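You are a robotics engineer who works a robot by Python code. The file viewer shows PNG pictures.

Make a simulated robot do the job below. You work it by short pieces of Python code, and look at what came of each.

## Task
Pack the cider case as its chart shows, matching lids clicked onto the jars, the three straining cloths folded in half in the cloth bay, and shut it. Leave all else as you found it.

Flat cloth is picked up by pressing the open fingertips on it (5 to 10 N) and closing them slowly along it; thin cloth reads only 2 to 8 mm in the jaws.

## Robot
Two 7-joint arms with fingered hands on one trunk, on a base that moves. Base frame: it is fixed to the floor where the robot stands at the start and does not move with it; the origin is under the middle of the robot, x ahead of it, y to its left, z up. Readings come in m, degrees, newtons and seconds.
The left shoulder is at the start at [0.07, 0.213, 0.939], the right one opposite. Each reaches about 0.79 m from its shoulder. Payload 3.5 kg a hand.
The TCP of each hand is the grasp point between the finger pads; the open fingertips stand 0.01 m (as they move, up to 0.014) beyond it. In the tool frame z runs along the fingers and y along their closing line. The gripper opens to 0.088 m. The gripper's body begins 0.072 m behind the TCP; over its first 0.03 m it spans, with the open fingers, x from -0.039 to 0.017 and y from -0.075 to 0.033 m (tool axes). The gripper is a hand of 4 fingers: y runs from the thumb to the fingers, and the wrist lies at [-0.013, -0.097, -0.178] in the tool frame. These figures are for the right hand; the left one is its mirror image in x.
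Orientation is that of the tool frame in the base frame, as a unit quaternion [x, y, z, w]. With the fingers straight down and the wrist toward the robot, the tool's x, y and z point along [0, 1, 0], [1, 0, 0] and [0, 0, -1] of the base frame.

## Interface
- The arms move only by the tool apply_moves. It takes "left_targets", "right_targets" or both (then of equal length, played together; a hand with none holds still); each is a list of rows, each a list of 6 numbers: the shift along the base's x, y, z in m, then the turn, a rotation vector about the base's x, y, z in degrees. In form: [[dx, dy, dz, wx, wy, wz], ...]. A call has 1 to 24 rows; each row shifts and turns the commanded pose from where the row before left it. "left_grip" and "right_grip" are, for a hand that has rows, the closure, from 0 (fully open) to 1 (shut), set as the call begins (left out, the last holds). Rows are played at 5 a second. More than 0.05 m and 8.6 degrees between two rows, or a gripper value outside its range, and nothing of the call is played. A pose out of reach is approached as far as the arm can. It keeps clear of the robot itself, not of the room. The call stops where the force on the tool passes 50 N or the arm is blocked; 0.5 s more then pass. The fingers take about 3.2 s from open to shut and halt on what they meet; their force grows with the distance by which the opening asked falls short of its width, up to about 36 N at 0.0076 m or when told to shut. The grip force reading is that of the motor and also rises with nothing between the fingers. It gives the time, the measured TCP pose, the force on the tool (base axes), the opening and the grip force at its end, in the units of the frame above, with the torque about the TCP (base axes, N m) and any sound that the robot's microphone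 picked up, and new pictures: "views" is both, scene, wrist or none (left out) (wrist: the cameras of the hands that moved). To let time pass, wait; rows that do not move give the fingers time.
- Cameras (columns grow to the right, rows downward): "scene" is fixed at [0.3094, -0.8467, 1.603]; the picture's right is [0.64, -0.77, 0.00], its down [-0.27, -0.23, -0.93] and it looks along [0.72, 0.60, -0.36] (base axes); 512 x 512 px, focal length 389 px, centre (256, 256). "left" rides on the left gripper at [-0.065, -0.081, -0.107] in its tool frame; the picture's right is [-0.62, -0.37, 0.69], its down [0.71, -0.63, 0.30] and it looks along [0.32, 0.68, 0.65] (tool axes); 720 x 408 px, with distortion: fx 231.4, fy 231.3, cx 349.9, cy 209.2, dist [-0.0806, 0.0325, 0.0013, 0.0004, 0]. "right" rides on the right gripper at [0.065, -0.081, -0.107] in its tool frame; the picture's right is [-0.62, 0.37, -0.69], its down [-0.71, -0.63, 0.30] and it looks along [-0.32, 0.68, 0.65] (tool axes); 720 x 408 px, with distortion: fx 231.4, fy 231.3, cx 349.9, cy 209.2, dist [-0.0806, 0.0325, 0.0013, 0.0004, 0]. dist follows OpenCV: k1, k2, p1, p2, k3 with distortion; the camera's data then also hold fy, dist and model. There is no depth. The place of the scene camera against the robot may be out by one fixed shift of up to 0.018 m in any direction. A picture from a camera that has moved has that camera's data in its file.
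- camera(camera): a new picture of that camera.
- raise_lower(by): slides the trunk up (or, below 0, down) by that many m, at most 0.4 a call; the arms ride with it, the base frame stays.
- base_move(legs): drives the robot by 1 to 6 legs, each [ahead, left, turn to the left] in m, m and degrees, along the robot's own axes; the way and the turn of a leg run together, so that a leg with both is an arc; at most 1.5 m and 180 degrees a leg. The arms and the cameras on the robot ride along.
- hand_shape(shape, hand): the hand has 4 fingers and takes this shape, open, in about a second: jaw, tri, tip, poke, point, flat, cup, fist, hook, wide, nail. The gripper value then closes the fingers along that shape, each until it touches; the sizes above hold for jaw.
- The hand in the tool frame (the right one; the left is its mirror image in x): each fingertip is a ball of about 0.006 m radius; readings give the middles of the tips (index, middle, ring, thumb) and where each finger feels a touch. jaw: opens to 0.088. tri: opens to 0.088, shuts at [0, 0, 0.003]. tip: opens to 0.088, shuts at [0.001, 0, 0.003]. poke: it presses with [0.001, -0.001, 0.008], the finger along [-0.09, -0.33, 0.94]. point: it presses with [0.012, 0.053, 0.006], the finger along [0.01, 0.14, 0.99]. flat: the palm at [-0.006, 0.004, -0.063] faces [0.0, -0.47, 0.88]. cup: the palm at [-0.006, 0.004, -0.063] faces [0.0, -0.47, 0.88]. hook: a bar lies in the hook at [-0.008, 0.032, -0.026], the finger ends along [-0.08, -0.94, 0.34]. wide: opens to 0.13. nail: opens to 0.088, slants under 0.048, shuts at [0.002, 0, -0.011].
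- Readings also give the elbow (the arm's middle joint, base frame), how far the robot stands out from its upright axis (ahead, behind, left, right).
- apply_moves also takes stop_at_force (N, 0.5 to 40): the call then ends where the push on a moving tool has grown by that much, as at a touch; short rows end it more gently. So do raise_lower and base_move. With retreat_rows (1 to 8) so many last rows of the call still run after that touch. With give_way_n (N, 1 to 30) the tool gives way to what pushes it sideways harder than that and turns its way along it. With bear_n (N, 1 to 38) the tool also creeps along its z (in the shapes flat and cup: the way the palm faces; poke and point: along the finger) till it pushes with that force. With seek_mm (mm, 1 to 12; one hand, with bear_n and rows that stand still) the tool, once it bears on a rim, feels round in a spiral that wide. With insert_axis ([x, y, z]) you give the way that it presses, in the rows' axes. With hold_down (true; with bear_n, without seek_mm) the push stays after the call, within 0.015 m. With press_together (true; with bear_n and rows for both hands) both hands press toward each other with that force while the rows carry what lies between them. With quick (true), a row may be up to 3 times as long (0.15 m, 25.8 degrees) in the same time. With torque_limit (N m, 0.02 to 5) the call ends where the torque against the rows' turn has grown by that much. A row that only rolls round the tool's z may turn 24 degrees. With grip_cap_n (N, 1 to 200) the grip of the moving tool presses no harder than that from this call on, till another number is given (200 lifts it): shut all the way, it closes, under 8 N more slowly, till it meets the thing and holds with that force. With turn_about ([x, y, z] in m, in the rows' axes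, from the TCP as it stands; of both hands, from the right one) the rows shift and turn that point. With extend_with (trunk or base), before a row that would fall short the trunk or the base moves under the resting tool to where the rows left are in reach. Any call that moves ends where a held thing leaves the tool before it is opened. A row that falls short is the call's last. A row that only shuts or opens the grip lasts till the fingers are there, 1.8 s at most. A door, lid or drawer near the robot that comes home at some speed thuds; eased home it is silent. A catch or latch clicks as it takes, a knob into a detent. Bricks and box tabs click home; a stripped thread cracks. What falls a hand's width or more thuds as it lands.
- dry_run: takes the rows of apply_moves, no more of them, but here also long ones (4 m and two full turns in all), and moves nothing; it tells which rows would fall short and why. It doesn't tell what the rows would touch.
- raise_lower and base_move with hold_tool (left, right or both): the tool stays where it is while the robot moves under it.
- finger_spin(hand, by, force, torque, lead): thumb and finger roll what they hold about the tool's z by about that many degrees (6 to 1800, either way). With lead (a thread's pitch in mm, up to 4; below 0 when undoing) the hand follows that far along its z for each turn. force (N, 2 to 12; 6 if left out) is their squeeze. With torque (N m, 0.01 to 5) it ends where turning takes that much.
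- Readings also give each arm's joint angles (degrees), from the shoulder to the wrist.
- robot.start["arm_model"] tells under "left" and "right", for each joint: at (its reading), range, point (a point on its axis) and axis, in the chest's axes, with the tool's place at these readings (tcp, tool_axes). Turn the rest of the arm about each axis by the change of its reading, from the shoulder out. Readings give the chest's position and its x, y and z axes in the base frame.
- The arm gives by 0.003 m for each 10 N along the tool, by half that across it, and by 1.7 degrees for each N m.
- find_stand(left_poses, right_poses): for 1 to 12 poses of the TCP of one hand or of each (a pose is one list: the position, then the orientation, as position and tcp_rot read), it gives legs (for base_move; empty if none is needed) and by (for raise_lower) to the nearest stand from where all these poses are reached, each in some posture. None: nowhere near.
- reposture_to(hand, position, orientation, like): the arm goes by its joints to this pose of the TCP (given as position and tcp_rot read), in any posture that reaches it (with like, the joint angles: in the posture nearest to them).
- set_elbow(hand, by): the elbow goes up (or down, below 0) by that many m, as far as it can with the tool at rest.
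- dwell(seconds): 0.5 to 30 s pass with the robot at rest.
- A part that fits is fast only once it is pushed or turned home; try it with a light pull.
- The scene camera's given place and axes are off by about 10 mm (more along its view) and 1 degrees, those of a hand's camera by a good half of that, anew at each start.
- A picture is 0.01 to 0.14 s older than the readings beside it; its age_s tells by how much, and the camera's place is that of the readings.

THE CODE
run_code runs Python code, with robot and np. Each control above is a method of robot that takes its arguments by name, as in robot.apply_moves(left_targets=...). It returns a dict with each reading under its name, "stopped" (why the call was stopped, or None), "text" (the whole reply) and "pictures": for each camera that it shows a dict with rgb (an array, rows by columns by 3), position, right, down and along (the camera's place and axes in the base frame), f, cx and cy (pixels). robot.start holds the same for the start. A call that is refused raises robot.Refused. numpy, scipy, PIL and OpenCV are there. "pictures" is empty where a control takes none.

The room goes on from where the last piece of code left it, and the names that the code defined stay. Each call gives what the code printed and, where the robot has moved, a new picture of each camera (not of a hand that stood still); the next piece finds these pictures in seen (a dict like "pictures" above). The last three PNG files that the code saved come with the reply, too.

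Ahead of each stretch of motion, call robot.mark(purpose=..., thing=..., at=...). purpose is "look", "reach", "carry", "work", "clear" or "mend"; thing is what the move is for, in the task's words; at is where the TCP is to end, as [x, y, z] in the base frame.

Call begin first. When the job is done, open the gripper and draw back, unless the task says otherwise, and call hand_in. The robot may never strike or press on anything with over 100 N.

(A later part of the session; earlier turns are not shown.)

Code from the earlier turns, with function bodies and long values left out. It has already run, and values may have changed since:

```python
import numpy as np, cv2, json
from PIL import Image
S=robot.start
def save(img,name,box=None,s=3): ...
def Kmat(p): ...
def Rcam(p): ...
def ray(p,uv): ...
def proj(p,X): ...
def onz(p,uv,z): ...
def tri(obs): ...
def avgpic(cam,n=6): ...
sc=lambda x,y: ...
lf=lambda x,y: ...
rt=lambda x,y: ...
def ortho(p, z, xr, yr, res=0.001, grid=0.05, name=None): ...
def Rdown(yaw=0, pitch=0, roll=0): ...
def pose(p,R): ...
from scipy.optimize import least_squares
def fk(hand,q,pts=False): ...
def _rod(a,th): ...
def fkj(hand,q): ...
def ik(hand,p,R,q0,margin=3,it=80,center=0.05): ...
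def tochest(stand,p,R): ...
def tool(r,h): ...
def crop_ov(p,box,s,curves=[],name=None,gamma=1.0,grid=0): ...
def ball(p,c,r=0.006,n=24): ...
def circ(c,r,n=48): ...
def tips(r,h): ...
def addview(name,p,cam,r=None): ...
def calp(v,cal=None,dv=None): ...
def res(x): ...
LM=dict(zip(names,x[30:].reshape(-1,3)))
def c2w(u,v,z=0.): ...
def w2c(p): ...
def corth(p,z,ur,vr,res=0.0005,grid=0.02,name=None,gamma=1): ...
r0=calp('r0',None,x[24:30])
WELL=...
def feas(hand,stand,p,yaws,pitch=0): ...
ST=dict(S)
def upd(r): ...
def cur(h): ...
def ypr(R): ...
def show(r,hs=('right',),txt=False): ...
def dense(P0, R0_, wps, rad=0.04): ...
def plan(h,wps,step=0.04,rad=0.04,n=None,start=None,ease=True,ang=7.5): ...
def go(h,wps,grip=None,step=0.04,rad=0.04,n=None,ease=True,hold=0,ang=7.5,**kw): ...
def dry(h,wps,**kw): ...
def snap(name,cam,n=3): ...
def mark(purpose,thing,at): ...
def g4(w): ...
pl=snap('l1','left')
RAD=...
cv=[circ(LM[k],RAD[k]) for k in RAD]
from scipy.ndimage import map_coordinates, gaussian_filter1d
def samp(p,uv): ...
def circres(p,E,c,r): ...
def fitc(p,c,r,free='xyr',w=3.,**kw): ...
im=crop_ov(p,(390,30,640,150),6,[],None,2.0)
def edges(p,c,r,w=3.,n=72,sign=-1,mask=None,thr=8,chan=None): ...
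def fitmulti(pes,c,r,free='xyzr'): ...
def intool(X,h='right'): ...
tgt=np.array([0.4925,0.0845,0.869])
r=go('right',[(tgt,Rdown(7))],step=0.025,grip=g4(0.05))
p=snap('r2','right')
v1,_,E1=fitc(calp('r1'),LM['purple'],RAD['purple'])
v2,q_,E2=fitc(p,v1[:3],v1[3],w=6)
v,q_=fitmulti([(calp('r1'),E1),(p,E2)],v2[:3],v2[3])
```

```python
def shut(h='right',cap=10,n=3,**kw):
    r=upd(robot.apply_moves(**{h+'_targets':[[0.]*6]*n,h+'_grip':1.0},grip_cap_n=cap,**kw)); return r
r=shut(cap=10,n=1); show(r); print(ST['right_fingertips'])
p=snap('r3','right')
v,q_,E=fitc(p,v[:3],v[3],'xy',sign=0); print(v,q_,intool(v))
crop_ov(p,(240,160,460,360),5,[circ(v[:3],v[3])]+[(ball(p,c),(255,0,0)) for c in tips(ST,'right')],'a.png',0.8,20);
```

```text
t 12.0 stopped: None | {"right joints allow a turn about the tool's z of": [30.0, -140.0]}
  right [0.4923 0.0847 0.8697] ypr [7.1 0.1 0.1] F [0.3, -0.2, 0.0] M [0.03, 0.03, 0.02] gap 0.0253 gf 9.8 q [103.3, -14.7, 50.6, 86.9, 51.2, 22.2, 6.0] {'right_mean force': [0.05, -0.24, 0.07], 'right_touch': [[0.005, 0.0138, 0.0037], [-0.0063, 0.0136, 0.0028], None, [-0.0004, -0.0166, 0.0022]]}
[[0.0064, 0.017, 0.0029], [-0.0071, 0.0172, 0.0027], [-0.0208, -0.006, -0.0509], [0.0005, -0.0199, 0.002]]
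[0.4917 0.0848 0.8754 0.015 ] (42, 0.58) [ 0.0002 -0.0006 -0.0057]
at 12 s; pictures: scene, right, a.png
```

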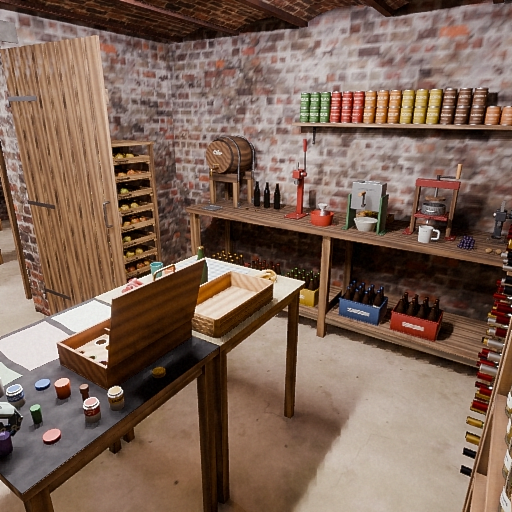

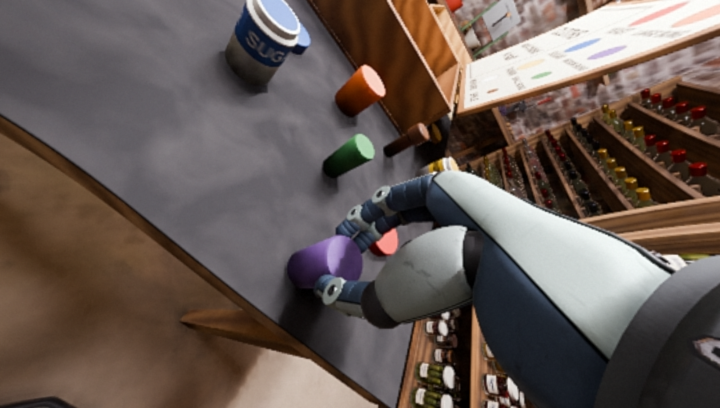

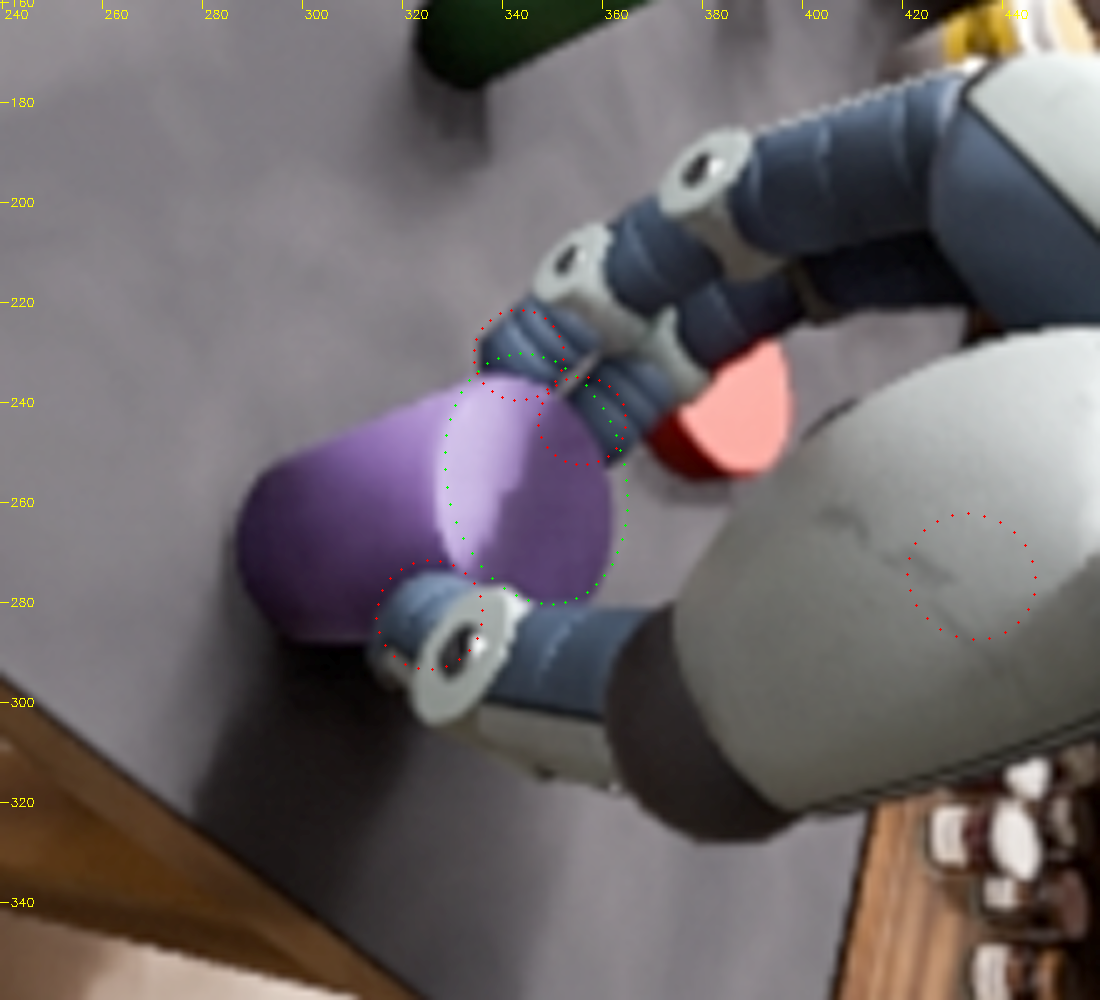

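```python
mark('carry','medium bung (purple)',c2w(*WELL['purple'],0.97))
P,R=cur('right')
r=go('right',[(P+[0,0,0.06],None),(P+[0.02,-0.02,0.13],None)]); show(r)
r=upd(robot.base_move(legs=[[0.238,0.24,6.0]])); show(r,txt=True)
p=snap('r4','right'); pl=snap('l4','left'); s=snap('s4','scene')
cv=[circ(LM[k],RAD[k]) for k in RAD if k!='purple']+[circ(c2w(*w,0.86),0.02) for w in WELL.values()]
crop_ov(p,(120,0,520,408),3,cv,'a.png',0.8,20)
crop_ov(pl,(320,0,720,408),3,cv,'b.png',0.8,20);
```

```text
t 14.2 stopped: None | {"right joints allow a turn about the tool's z of": [30.0, -150.0]}
  right [0.5118 0.064  0.999 ] ypr [7.2 0.1 0.2] F [0.0, -0.1, -0.4] M [0.01, 0.0, 0.0] gap 0.0252 gf 10.5 q [119.7, -5.1, 60.4, 94.3, 57.0, 10.1, 2.7] {'right_touch': [[0.0053, 0.0145, 0.0035], [-0.0054, 0.0139, 0.0027], None, [-0.0008, -0.0162, 0.0019]]}
time: 17.0
left_position: [0.6545, 0.5961, 1.1649]
left_tcp_rot: [0.669, 0.743, 0.0, 0.004]
left_ft_force: [0.3, -0.6, -0.2]
left_moment: [0.07, 0.0, 0.03]
left_finger_gap: 0.0876
left_finger_force: 0.0
left_shape: jaw
left_fingertips: [[-0.0046, 0.0487, 0.0021], [0.0091, 0.0494, 0.0028], [0.0234, 0.0502, 0.0005], [-0.0001, -0.0499, 0.0012]]
left_joint angles: [161.4, 57.5, 44.3, 118.7, 67.5, -7.9, -34.1]
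left_elbow: [0.322, 0.714, 1.3678]
right_position: [0.7259, 0.3683, 0.9989]
right_tcp_rot: [0.622, 0.783, 0.002, -0.001]
right_ft_force: [0.0, -0.1, -0.4]
right_moment: [0.02, 0.0, 0.02]
right_finger_gap: 0.0238
right_finger_force: 10.5
right_shape: tri
right_fingertips: [[0.0064, 0.017, 0.0029], [-0.0071, 0.0172, 0.0027], [-0.0213, -0.0039, -0.0556], [0.0006, -0.02, 0.0025]]
right_touch: [[0.0048, 0.014, 0.0037], [-0.0058, 0.0146, 0.0033], -, [0.0008, -0.0163, 0.0027]]
right_joint angles: [119.7, -5.2, 60.4, 94.3, 57.0, 10.1, 2.8]
right_elbow: [0.5689, 0.125, 1.3409]
trunk travel left (down, up): [-0.772, 0.068]
robot x, y, heading: [0.2251, 0.2526, 6.0]
stands out: [0.56, 0.26, 0.53, 0.27]
chest position: [0.2273, 0.2533, 1.2085]
chest axes: [[0.9946, 0.1037, -0.0032], [-0.1037, 0.9946, -0.0021], [0.003, 0.0024, 1.0]]
at 17 s; pictures: scene, right, left, a.png, b.png
```

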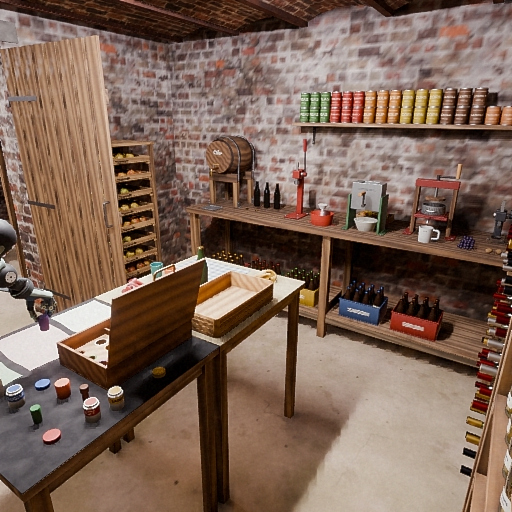

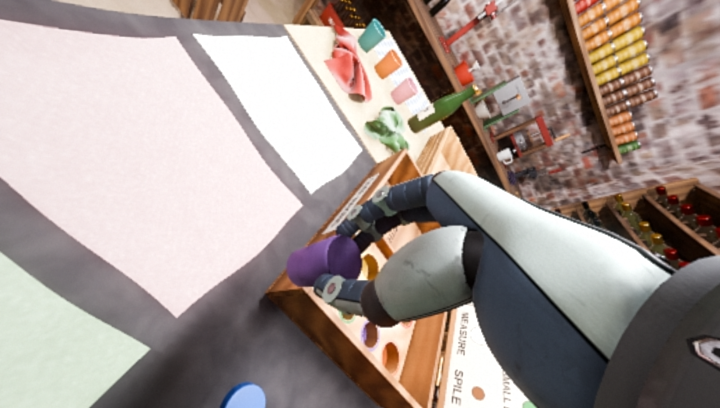

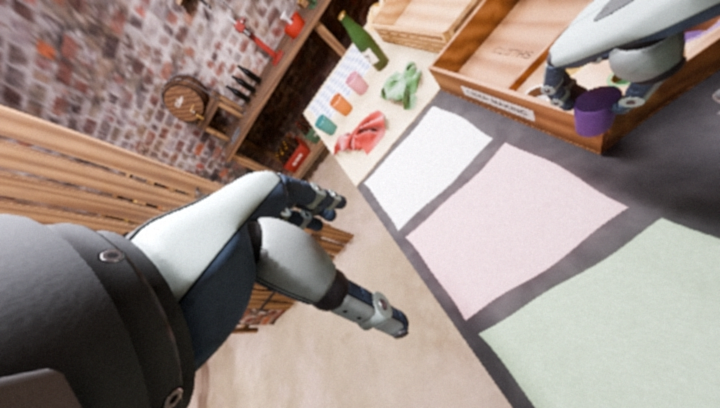

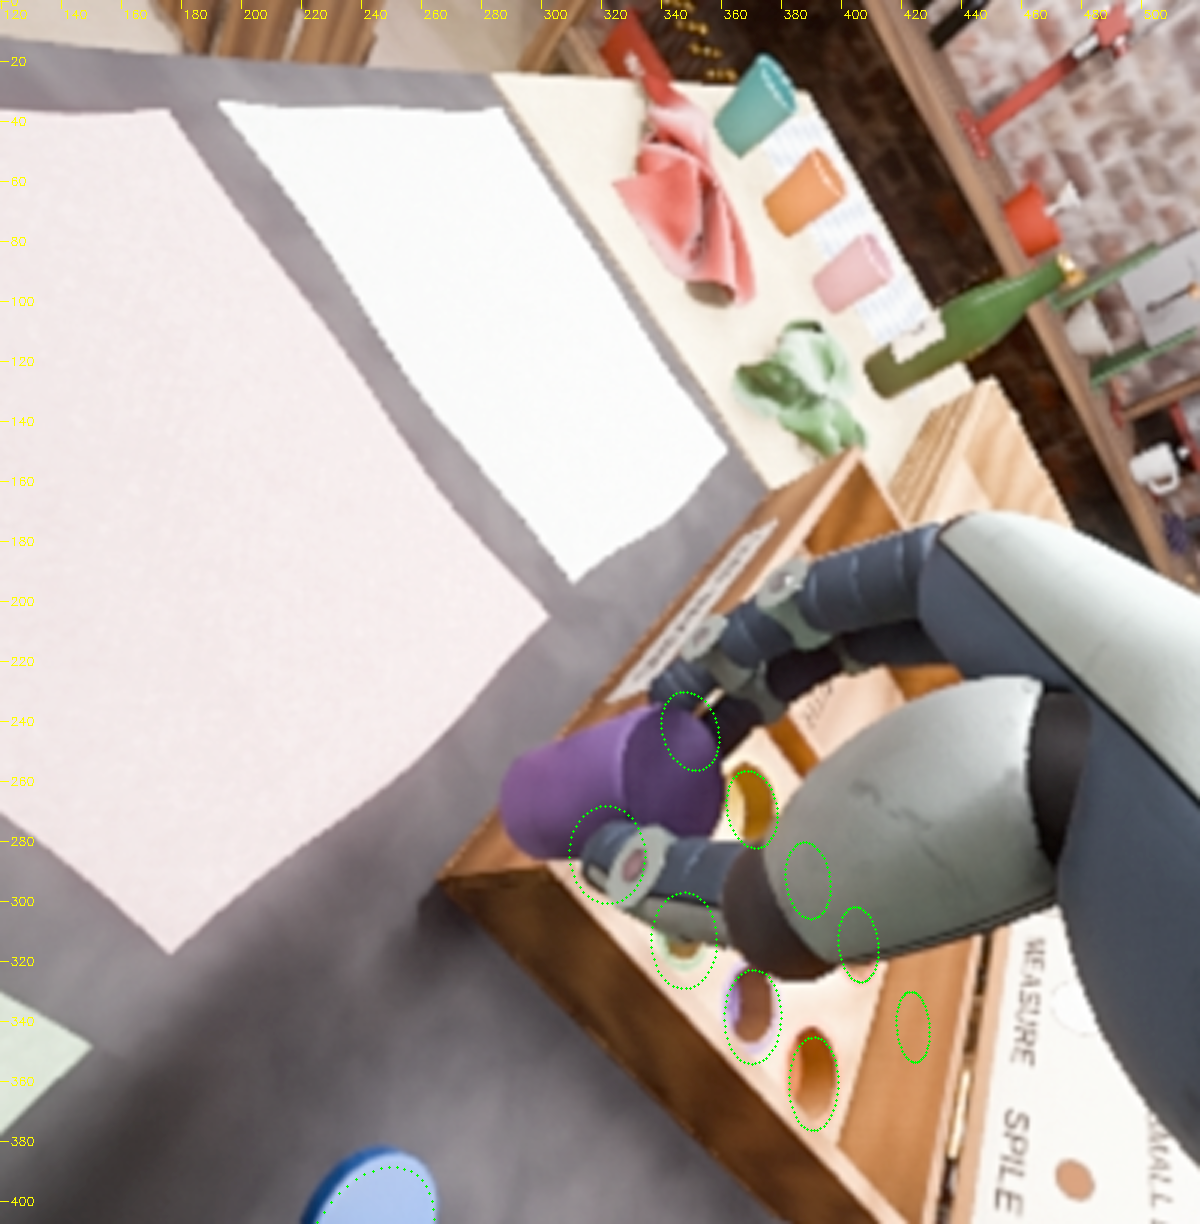

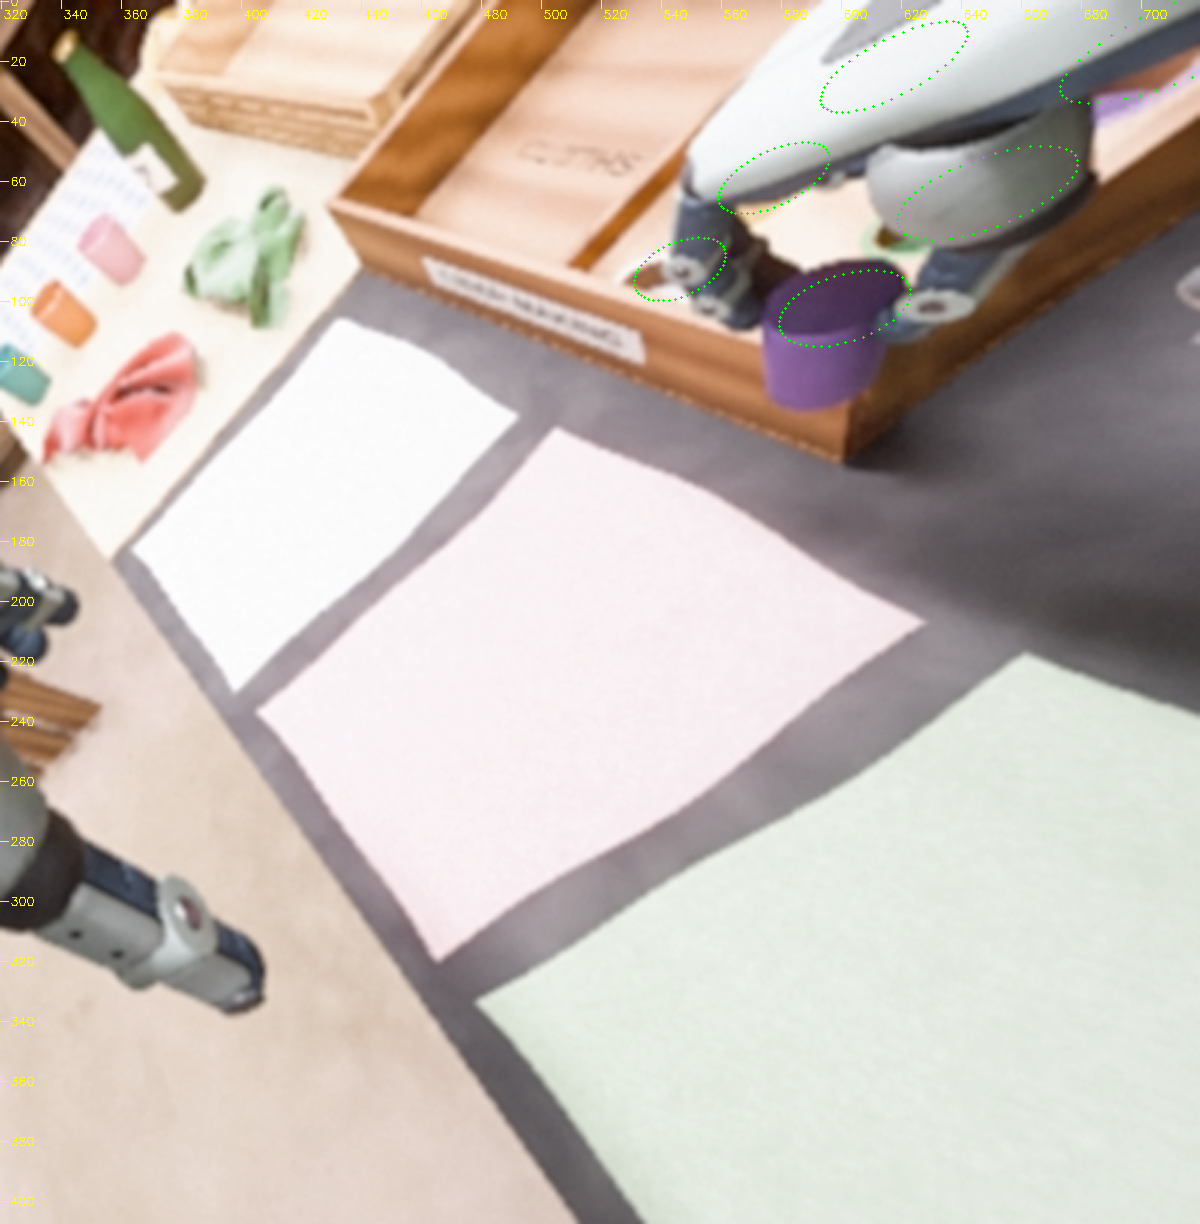

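```python
tgt=c2w(0.051,0.0955,0.962)
mark('carry','medium bung (purple)',tgt)
r=go('right',[(tgt,Rdown(7))]); show(r)
p=snap('r5','right'); pl=snap('l5','left'); s=snap('s5','scene')
def planeview(p,O,A,B,ar,br,res=0.0003,grid=0.01,gamma=0.7):
    a=np.arange(ar[0],ar[1],res); b=np.arange(br[0],br[1],res); Ag,Bg=np.meshgrid(a,b)
    uv=proj(p,O+Ag.reshape(-1,1)*A+Bg.reshape(-1,1)*B).reshape(Ag.shape+(2,)).astype(np.float32)
    im=cv2.remap(p['rgb'],uv[...,0],uv[...,1],cv2.INTER_CUBIC); im=np.ascontiguousarray((255*(im/255.)**gamma).astype(np.uint8)); ov=im.copy()
    for t in np.arange(np.ceil(ar[0]/grid)*grid,ar[1],grid):
        c=int((t-ar[0])/res); cv2.line(ov,(c,0),(c,im.shape[0]),(0,255,255),1); [cv2.putText(i_,'%d'%round(t*1000),(c+1,12),0,0.35,(255,255,0),1) for i_ in(im,ov)]
    for t in np.arange(np.ceil(br[0]/grid)*grid,br[1],grid):
        c=int((t-br[0])/res); cv2.line(ov,(0,c),(im.shape[1],c),(0,255,255),1); [cv2.putText(i_,'%d'%round(t*1000),(1,c-2),0,0.35,(255,255,0),1) for i_ in(im,ov)]
    return cv2.addWeighted(im,0.7,ov,0.3,0)
P,R=cur('right')
Image.fromarray(np.hstack([planeview(p,P+R[:,0]*0.004,R[:,1],R[:,2],(-0.09,0.07),(-0.1,0.06),0.00025),planeview(s,P,R[:,1],R[:,2],(-0.09,0.07),(-0.1,0.06),0.00025)])).save('b.png')
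crop_ov(p,(140,80,460,380),4,[circ(c2w(*w,0.86),0.02) for w in WELL.values()],'a.png',1,20)
Image.fromarray(np.hstack([corth(p,0.86,(-0.02,0.2),(-0.02,0.27),0.0004,0.02),corth(pl,0.86,(-0.02,0.2),(-0.02,0.27),0.0004,0.02)])).save('c.png')
```

```text
t 18.8 stopped: None | {"right joints allow a turn about the tool's z of": [80.0, -140.0]}
  right [0.806  0.193  0.9619] ypr [ 7.3 -0.1  0.1] F [-0.3, 0.1, -0.4] M [-0.01, -0.04, 0.0] gap 0.0237 gf 9.7 q [117.4, 20.0, 46.5, 99.0, 43.6, 15.3, -15.1] {'right_touch': [[0.0047, 0.0146, 0.003], [-0.0062, 0.0141, 0.0021], None, [0.0, -0.0156, 0.0029]]}
at 19 s; pictures: scene, right, b.png, a.png, c.png
```

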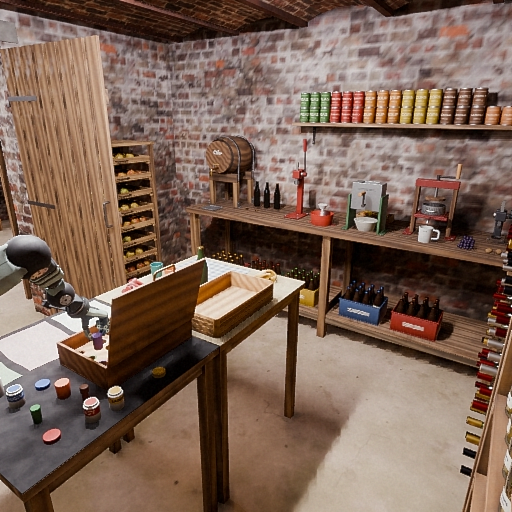

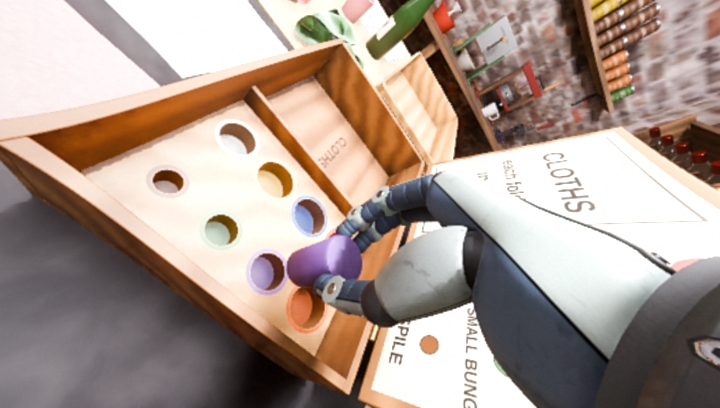

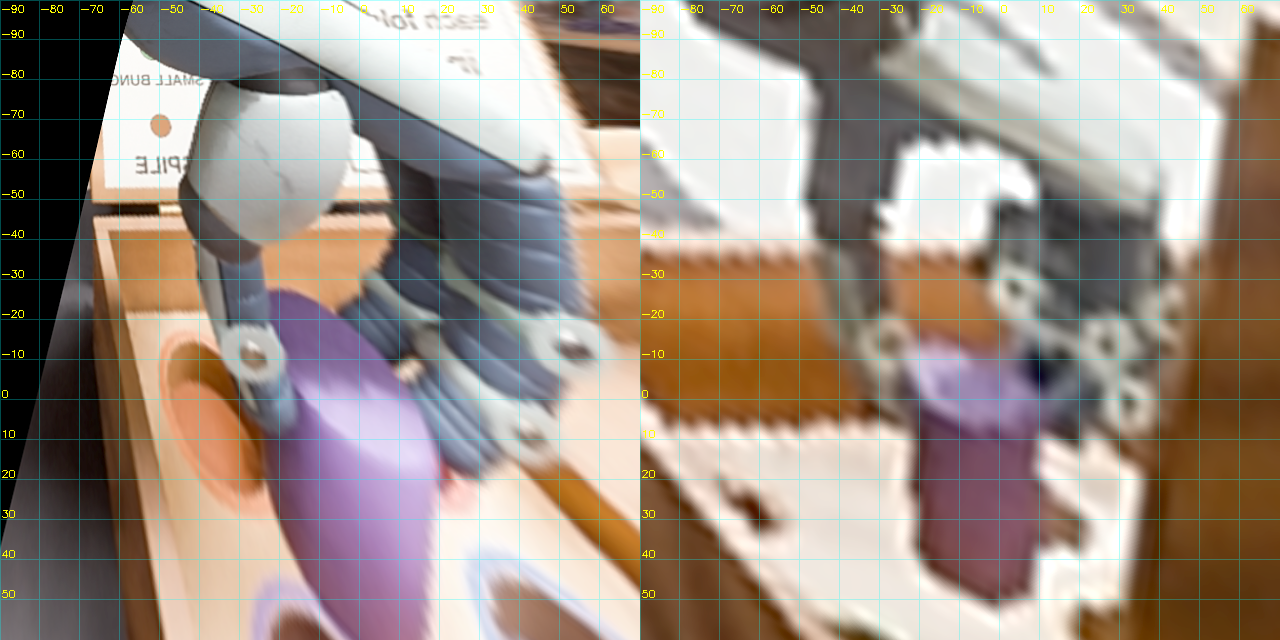

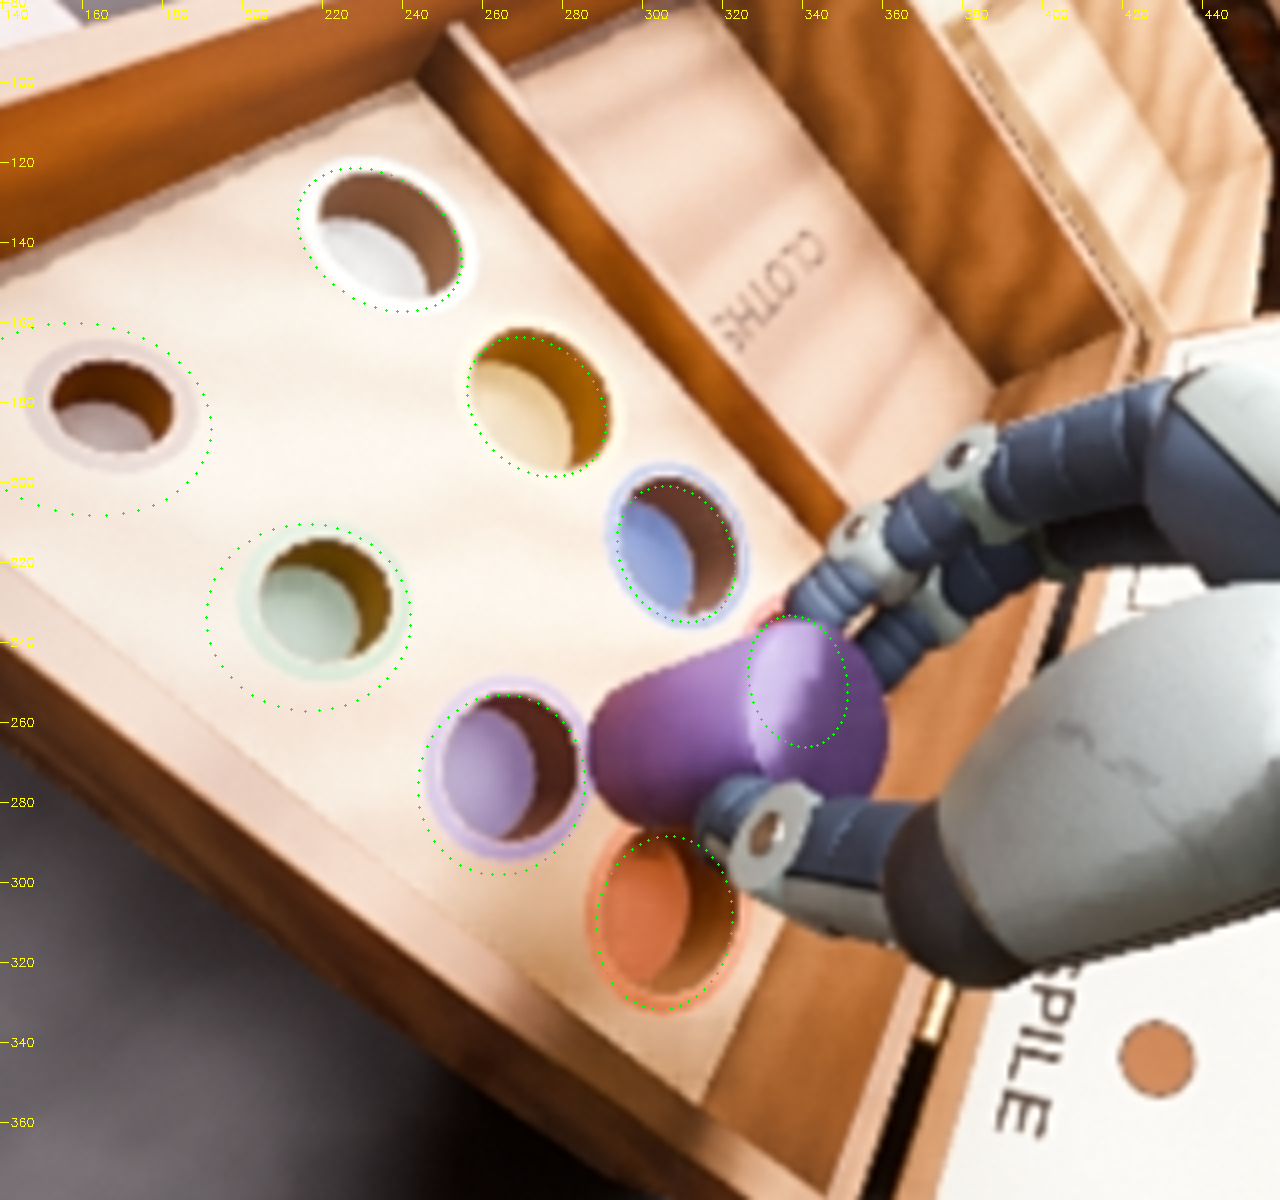

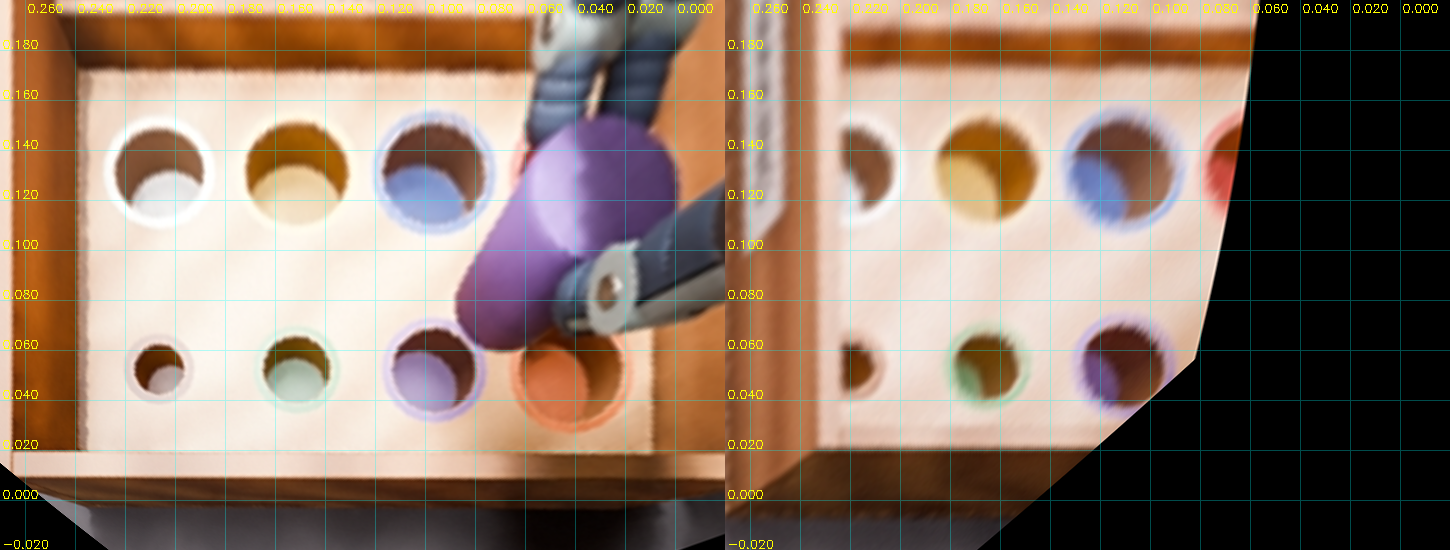

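```python
p=calp('r5'); P,R=cur('right')
WR={'orange':.021,'purple':.017,'green':.0135,'brown':.0098,'red':.021,'blue':.021,'yel':.0205,'measure':.018}
def farmask(p,c,half=85,near=False):
    d=np.array(c[:2])-p['position'][:2]; a0=np.degrees(np.arctan2(d[1],d[0]))+(180 if near else 0)
    return lambda u,a: np.abs((a-a0+180)%360-180)<half
WP={}
for k in ['purple','green','brown','blue','yel','measure']:
    c=c2w(WELL[k][0]+0.0035,WELL[k][1],0.86)
    v,q_,E=fitc(p,c,WR[k],'xyr',sign=1,thr=3); print(k,w2c(v),q_); WP[k]=v
b=P+R@np.array([0,-0.004,0.0415])
vb,q_,Eb=fitc(p,b,0.015,'xy',sign=1,w=5,mask=farmask(p,b,80,True)); print('bottom',vb,q_,intool(vb))
t_=P+R@np.array([0,-0.004,-0.0057])
vt,q_,Et=fitc(p,t_,0.015,'xy',sign=0,w=4,thr=4); print('top',vt,q_,intool(vt))
crop_ov(p,(230,210,390,320),8,[circ(vb[:3],vb[3]),circ(vt[:3],vt[3])]+[(circ(v[:3],v[3]),(255,0,0)) for v in WP.values()],'a.png',1,20);
```

```text
purple [0.052  0.0966 0.86   0.0166] (72, 0.14)
green [0.0522 0.1515 0.86   0.0133] (72, 0.12)
brown [0.0524 0.2065 0.86   0.0098] (72, 0.14)
blue [0.1305 0.0965 0.86   0.0202] (72, 0.14)
yel [0.1305 0.1515 0.86   0.0205] (72, 0.11)
measure [0.131  0.2064 0.86   0.0177] (72, 0.11)
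bottom [0.8047 0.1922 0.9204 0.015 ] (28, 0.39) [-0.0007 -0.0013  0.0415]
top [0.8021 0.1928 0.9676 0.015 ] (45, 0.71) [ 0.0003 -0.0039 -0.0057]
at 19 s; pictures: a.png
```

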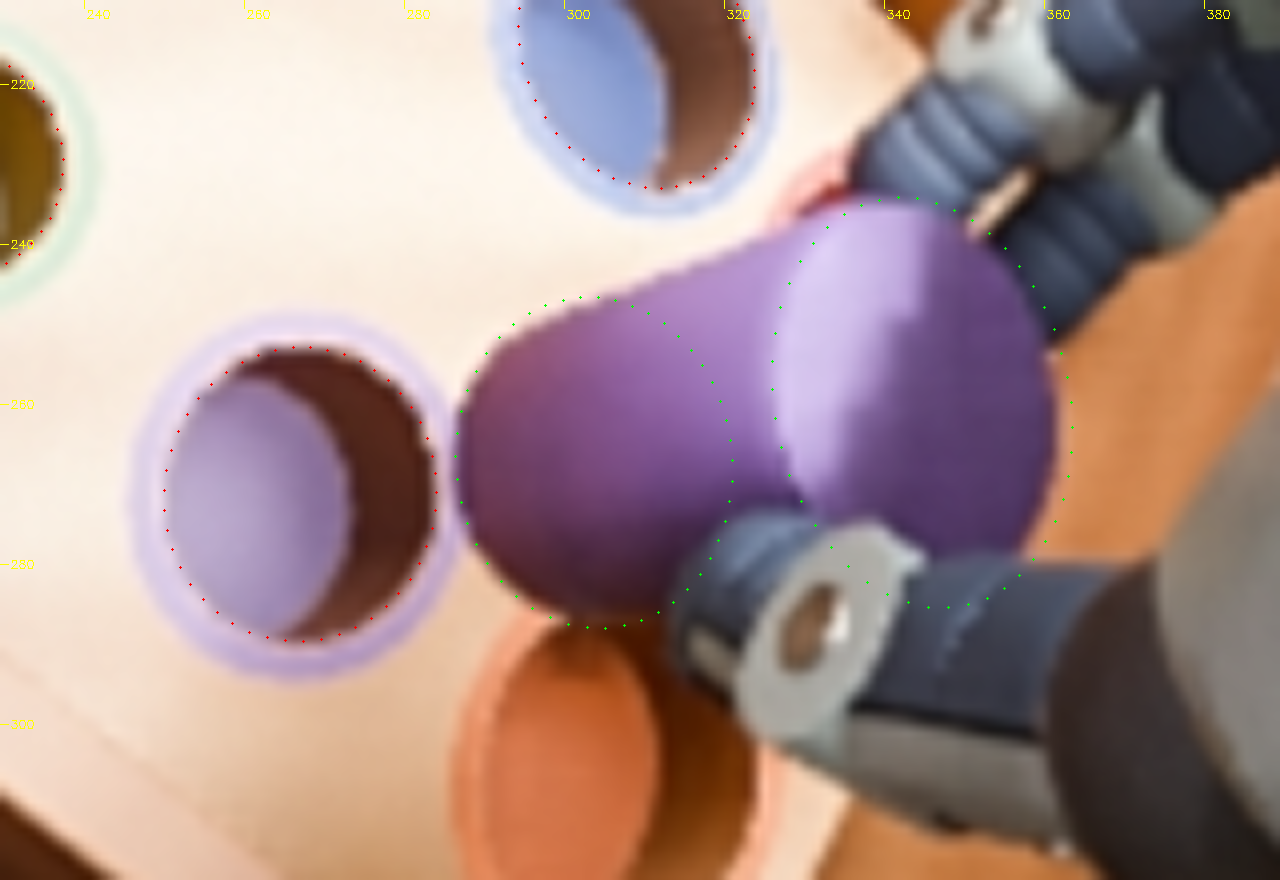

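```python
Rt=Rdown(-10); off=np.array([-0.0003,-0.0022,0.0415])
tgt=WP['purple'][:3]+[0,0,0.007]-Rt@off
mark('carry','medium bung (purple)',tgt-[0,0,0.03])
r=go('right',[(tgt,Rt)],step=0.02); show(r)
p=snap('r6','right'); P,R=cur('right')
pes={}
for k in ['green','blue','yel','brown']:
    v,q_,E=fitc(p,WP[k][:3],WP[k][3],'xy',sign=1,thr=3,w=4); _,_,E5=fitc(calp('r5'),WP[k][:3],WP[k][3],'xy',sign=1,thr=3)
    print(k,w2c(v),q_,w2c(fitmulti([(p,E),(calp('r5'),E5)],v[:3],v[3])[0]))
b=P+R@np.array([-0.0007,-0.0013,0.0415])
crop_ov(p,(230,210,390,320),8,[circ(b,0.015),(circ(WP['purple'][:3],0.0166),(255,0,0)),(circ(WP['purple'][:3],0.0205),(255,0,0))],'a.png',0.8,20);
```

```text
t 20.1 stopped: None | {"right joints allow a turn about the tool's z of": [60.0, -140.0]}
  right [0.8094 0.1956 0.9088] ypr [-10.2   0.   -0.2] F [0.0, 0.0, -0.1] M [0.01, 0.02, 0.01] gap 0.0239 gf 9.9 q [108.5, 10.8, 46.8, 90.7, 53.6, 19.2, 5.4] {'right_touch': [[0.0051, 0.0141, 0.0029], [-0.0053, 0.0136, 0.0032], None, [-0.0001, -0.0157, 0.0023]]}
green [0.0524 0.1514 0.86   0.0133] (72, 0.13) [0.0522 0.1515 0.8603 0.0132]
blue [0.13   0.0969 0.86   0.0202] (72, 0.17) [0.1317 0.0959 0.8581 0.0203]
yel [0.1302 0.1513 0.86   0.0205] (72, 0.11) [0.1301 0.1514 0.8603 0.0204]
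brown [0.0526 0.2059 0.86   0.0098] (72, 0.25) [0.0511 0.2052 0.8644 0.0097]
at 20 s; pictures: scene, right, a.png
```

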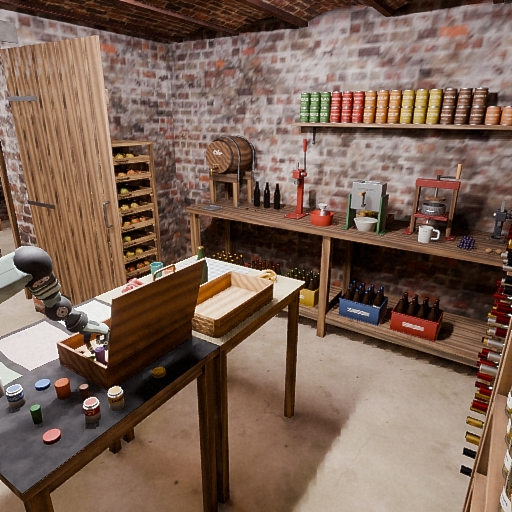

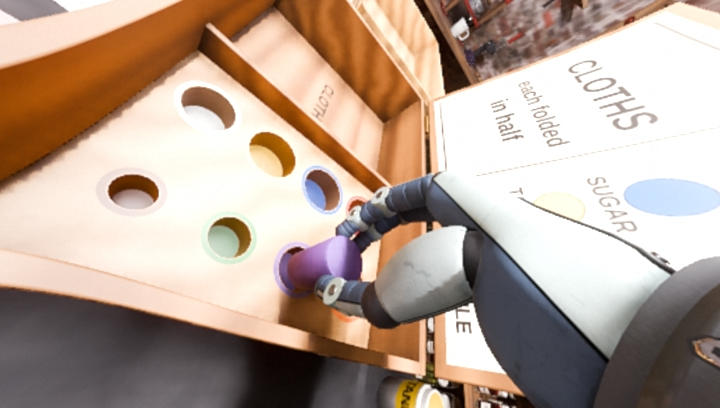

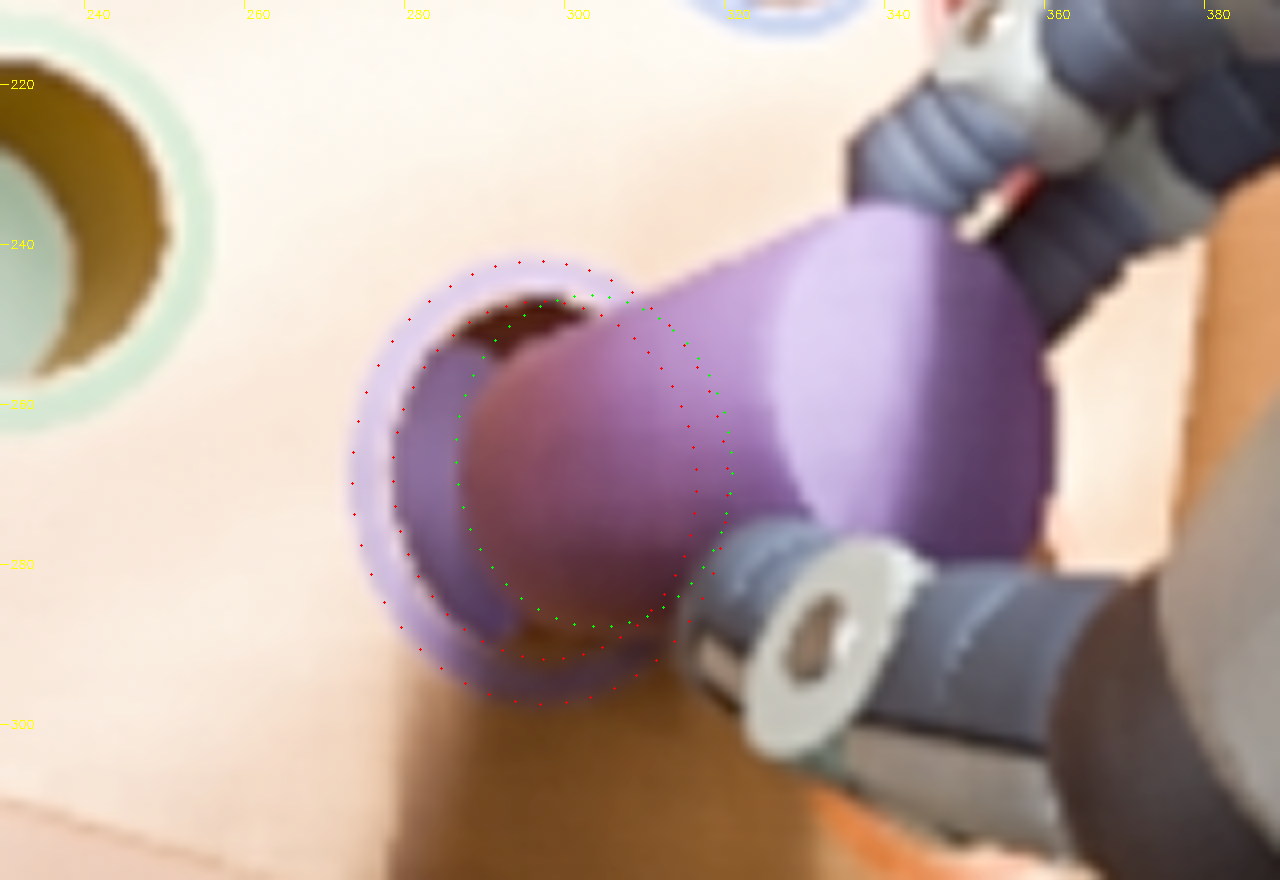

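```python
r=go('right',[(tgt-[0,0,0.036],Rt)],step=0.005,ease=False,stop_at_force=3); show(r)
p=snap('r7','right'); crop_ov(p,(200,160,440,380),5,[],'a.png',0.8,20);
```

```text
t 22.3 stopped: stopped in row 8 (right hand): the force on the tool changed by as much as was asked; the commanded pose now lies on the row's line, as far along as the tool got | {"right joints allow a turn about the tool's z of": [60.0, -140.0], 'stopped in row 8 (right hand)': "the force on the tool changed by as much as was asked; the commanded pose now lies on the row's line, as far along as the tool got"}
  right [0.8095 0.1944 0.8776] ypr [-10.1   0.   -0.2] F [0.7, 0.1, 0.1] M [0.02, 0.01, 0.01] gap 0.0244 gf 10.4 q [104.6, 9.7, 44.8, 88.3, 50.7, 21.5, 4.9] {'right_touch': [[0.0052, 0.0142, 0.0033], [-0.0053, 0.0141, 0.0027], None, [-0.0001, -0.0151, 0.0023]]}
at 22 s; pictures: scene, right, a.png
```

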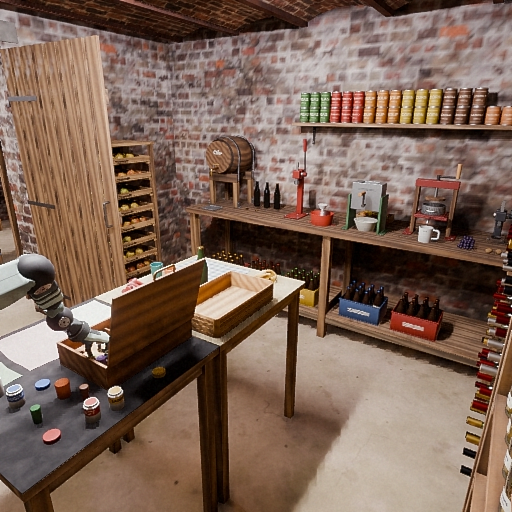

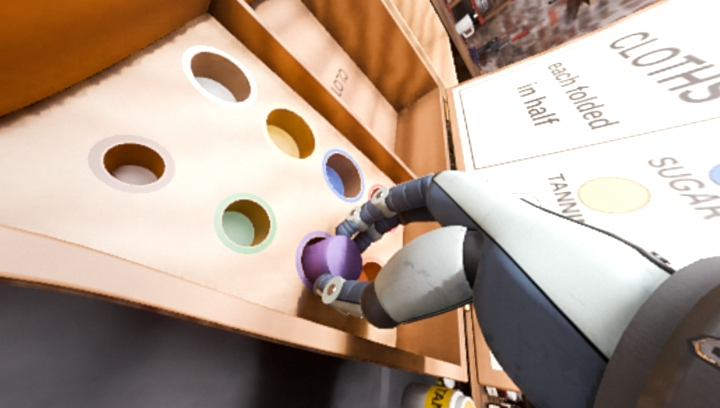

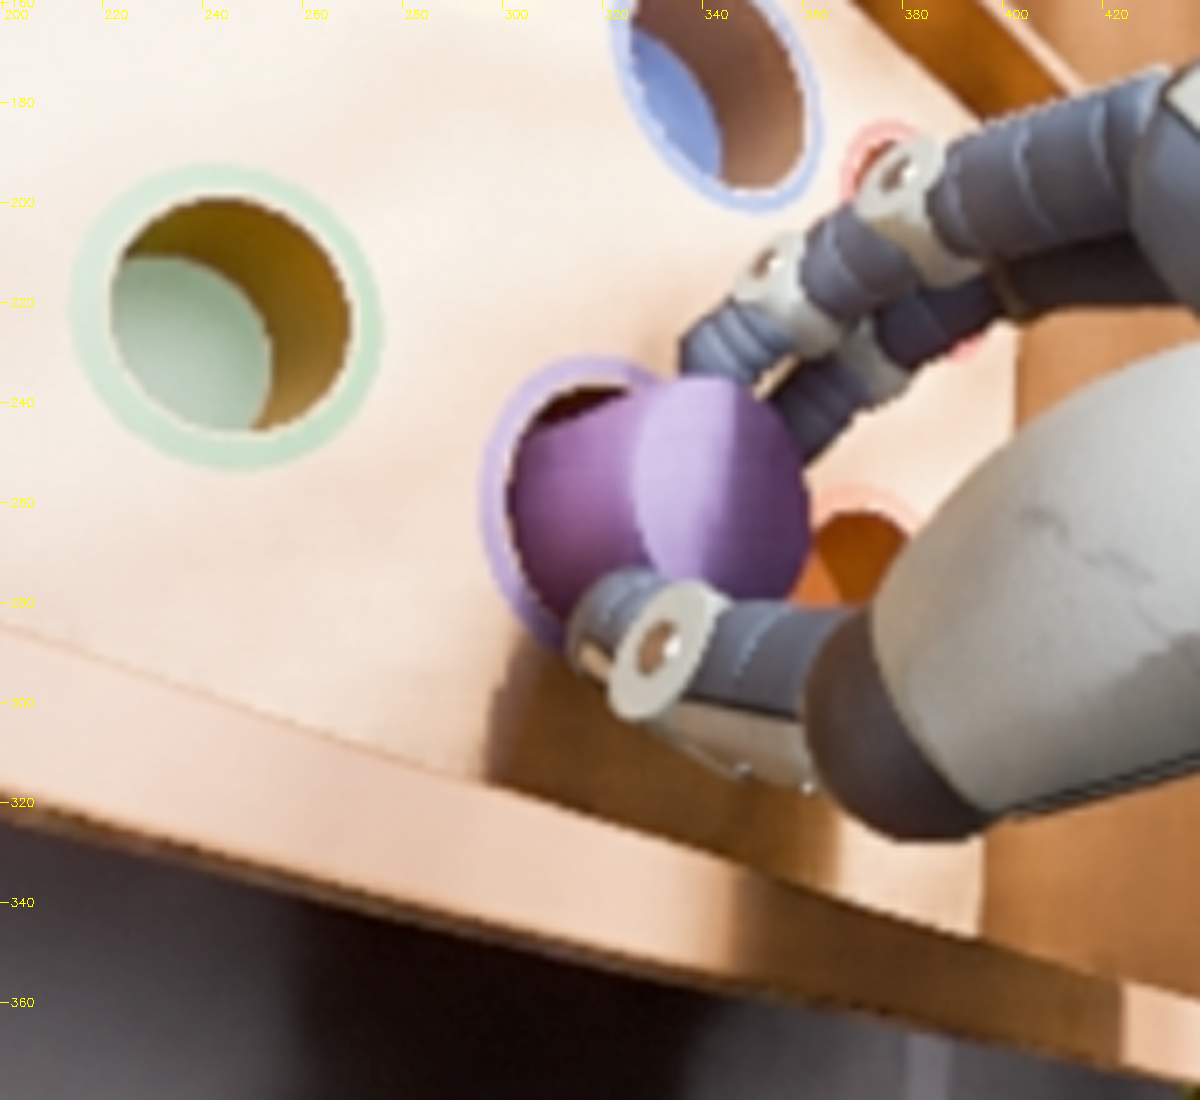

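```python
def release(w,h='right'):
    return upd(robot.apply_moves(**{h+'_targets':[[0.]*6],h+'_grip':g4(w)}))
def show(r,hs=('right',),txt=False):
    if txt: print(r['text']); return
    print('t',r['time'],'stopped:',r['stopped'],'|',{k:v for k,v in r.items() if k not in S and not k.startswith(('left_','right_','stopped','right joints','left joints'))})
    for h in hs:
        P,R=tool(ST,h)
        print(' ',h,P,'ypr',np.round(ypr(R),1),'F',ST[h+'_ft_force'],'M',ST[h+'_moment'],'gap',ST[h+'_finger_gap'],'gf',ST[h+'_finger_force'],'q',ST[h+'_joint angles'],{k:v for k,v in r.items() if k.startswith(h+'_') and k not in S})
P,R=cur('right')
mark('clear','medium bung (purple)',P+[0,0,0.06])
r=release(0.037); show(r)
ZT=0.828
LM['orange']=np.array([0.6735,0.1775,0.875])
tgt=LM['orange']+[0,0,0.055]
mark('reach','large bung (orange)',tgt)
r=go('right',[(P+[0,0,0.075],None),(tgt+[0.02,0,0.02],Rdown(2,-6)),(tgt,Rdown(2,-6))],grip=g4(0.058)); show(r)
p=snap('r8','right')
v1,q_,E1=fitc(p,LM['orange'],RAD['orange'],w=6); print(v1,q_)
crop_ov(p,(160,60,480,400),3,[circ(v1[:3],v1[3])]+[(circ(LM[k],RAD[k]),(255,0,0)) for k in RAD],'a.png',0.8,20);
```

```text
t 24.0 stopped: None | {}
  right [0.8093 0.1946 0.8777] ypr [-10.1   0.   -0.2] F [0.0, -0.1, 0.0] M [0.01, 0.01, 0.01] gap 0.0365 gf 0.1 q [104.6, 9.6, 44.8, 88.2, 50.7, 21.4, 4.9] {'right_mean force': [0.25, 0.01, 0.22]}
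t 25.9 stopped: None | {}
  right [0.6733 0.1773 0.9299] ypr [ 2.3 -5.9  0.2] F [0.0, -0.2, 0.0] M [0.04, 0.0, 0.02] gap 0.0588 gf 0.0 q [118.4, 20.7, 48.2, 125.6, 56.2, 25.4, 11.7] {}
[0.6736 0.1797 0.875  0.0189] (72, 0.16)
at 26 s; pictures: scene, right, a.png
```

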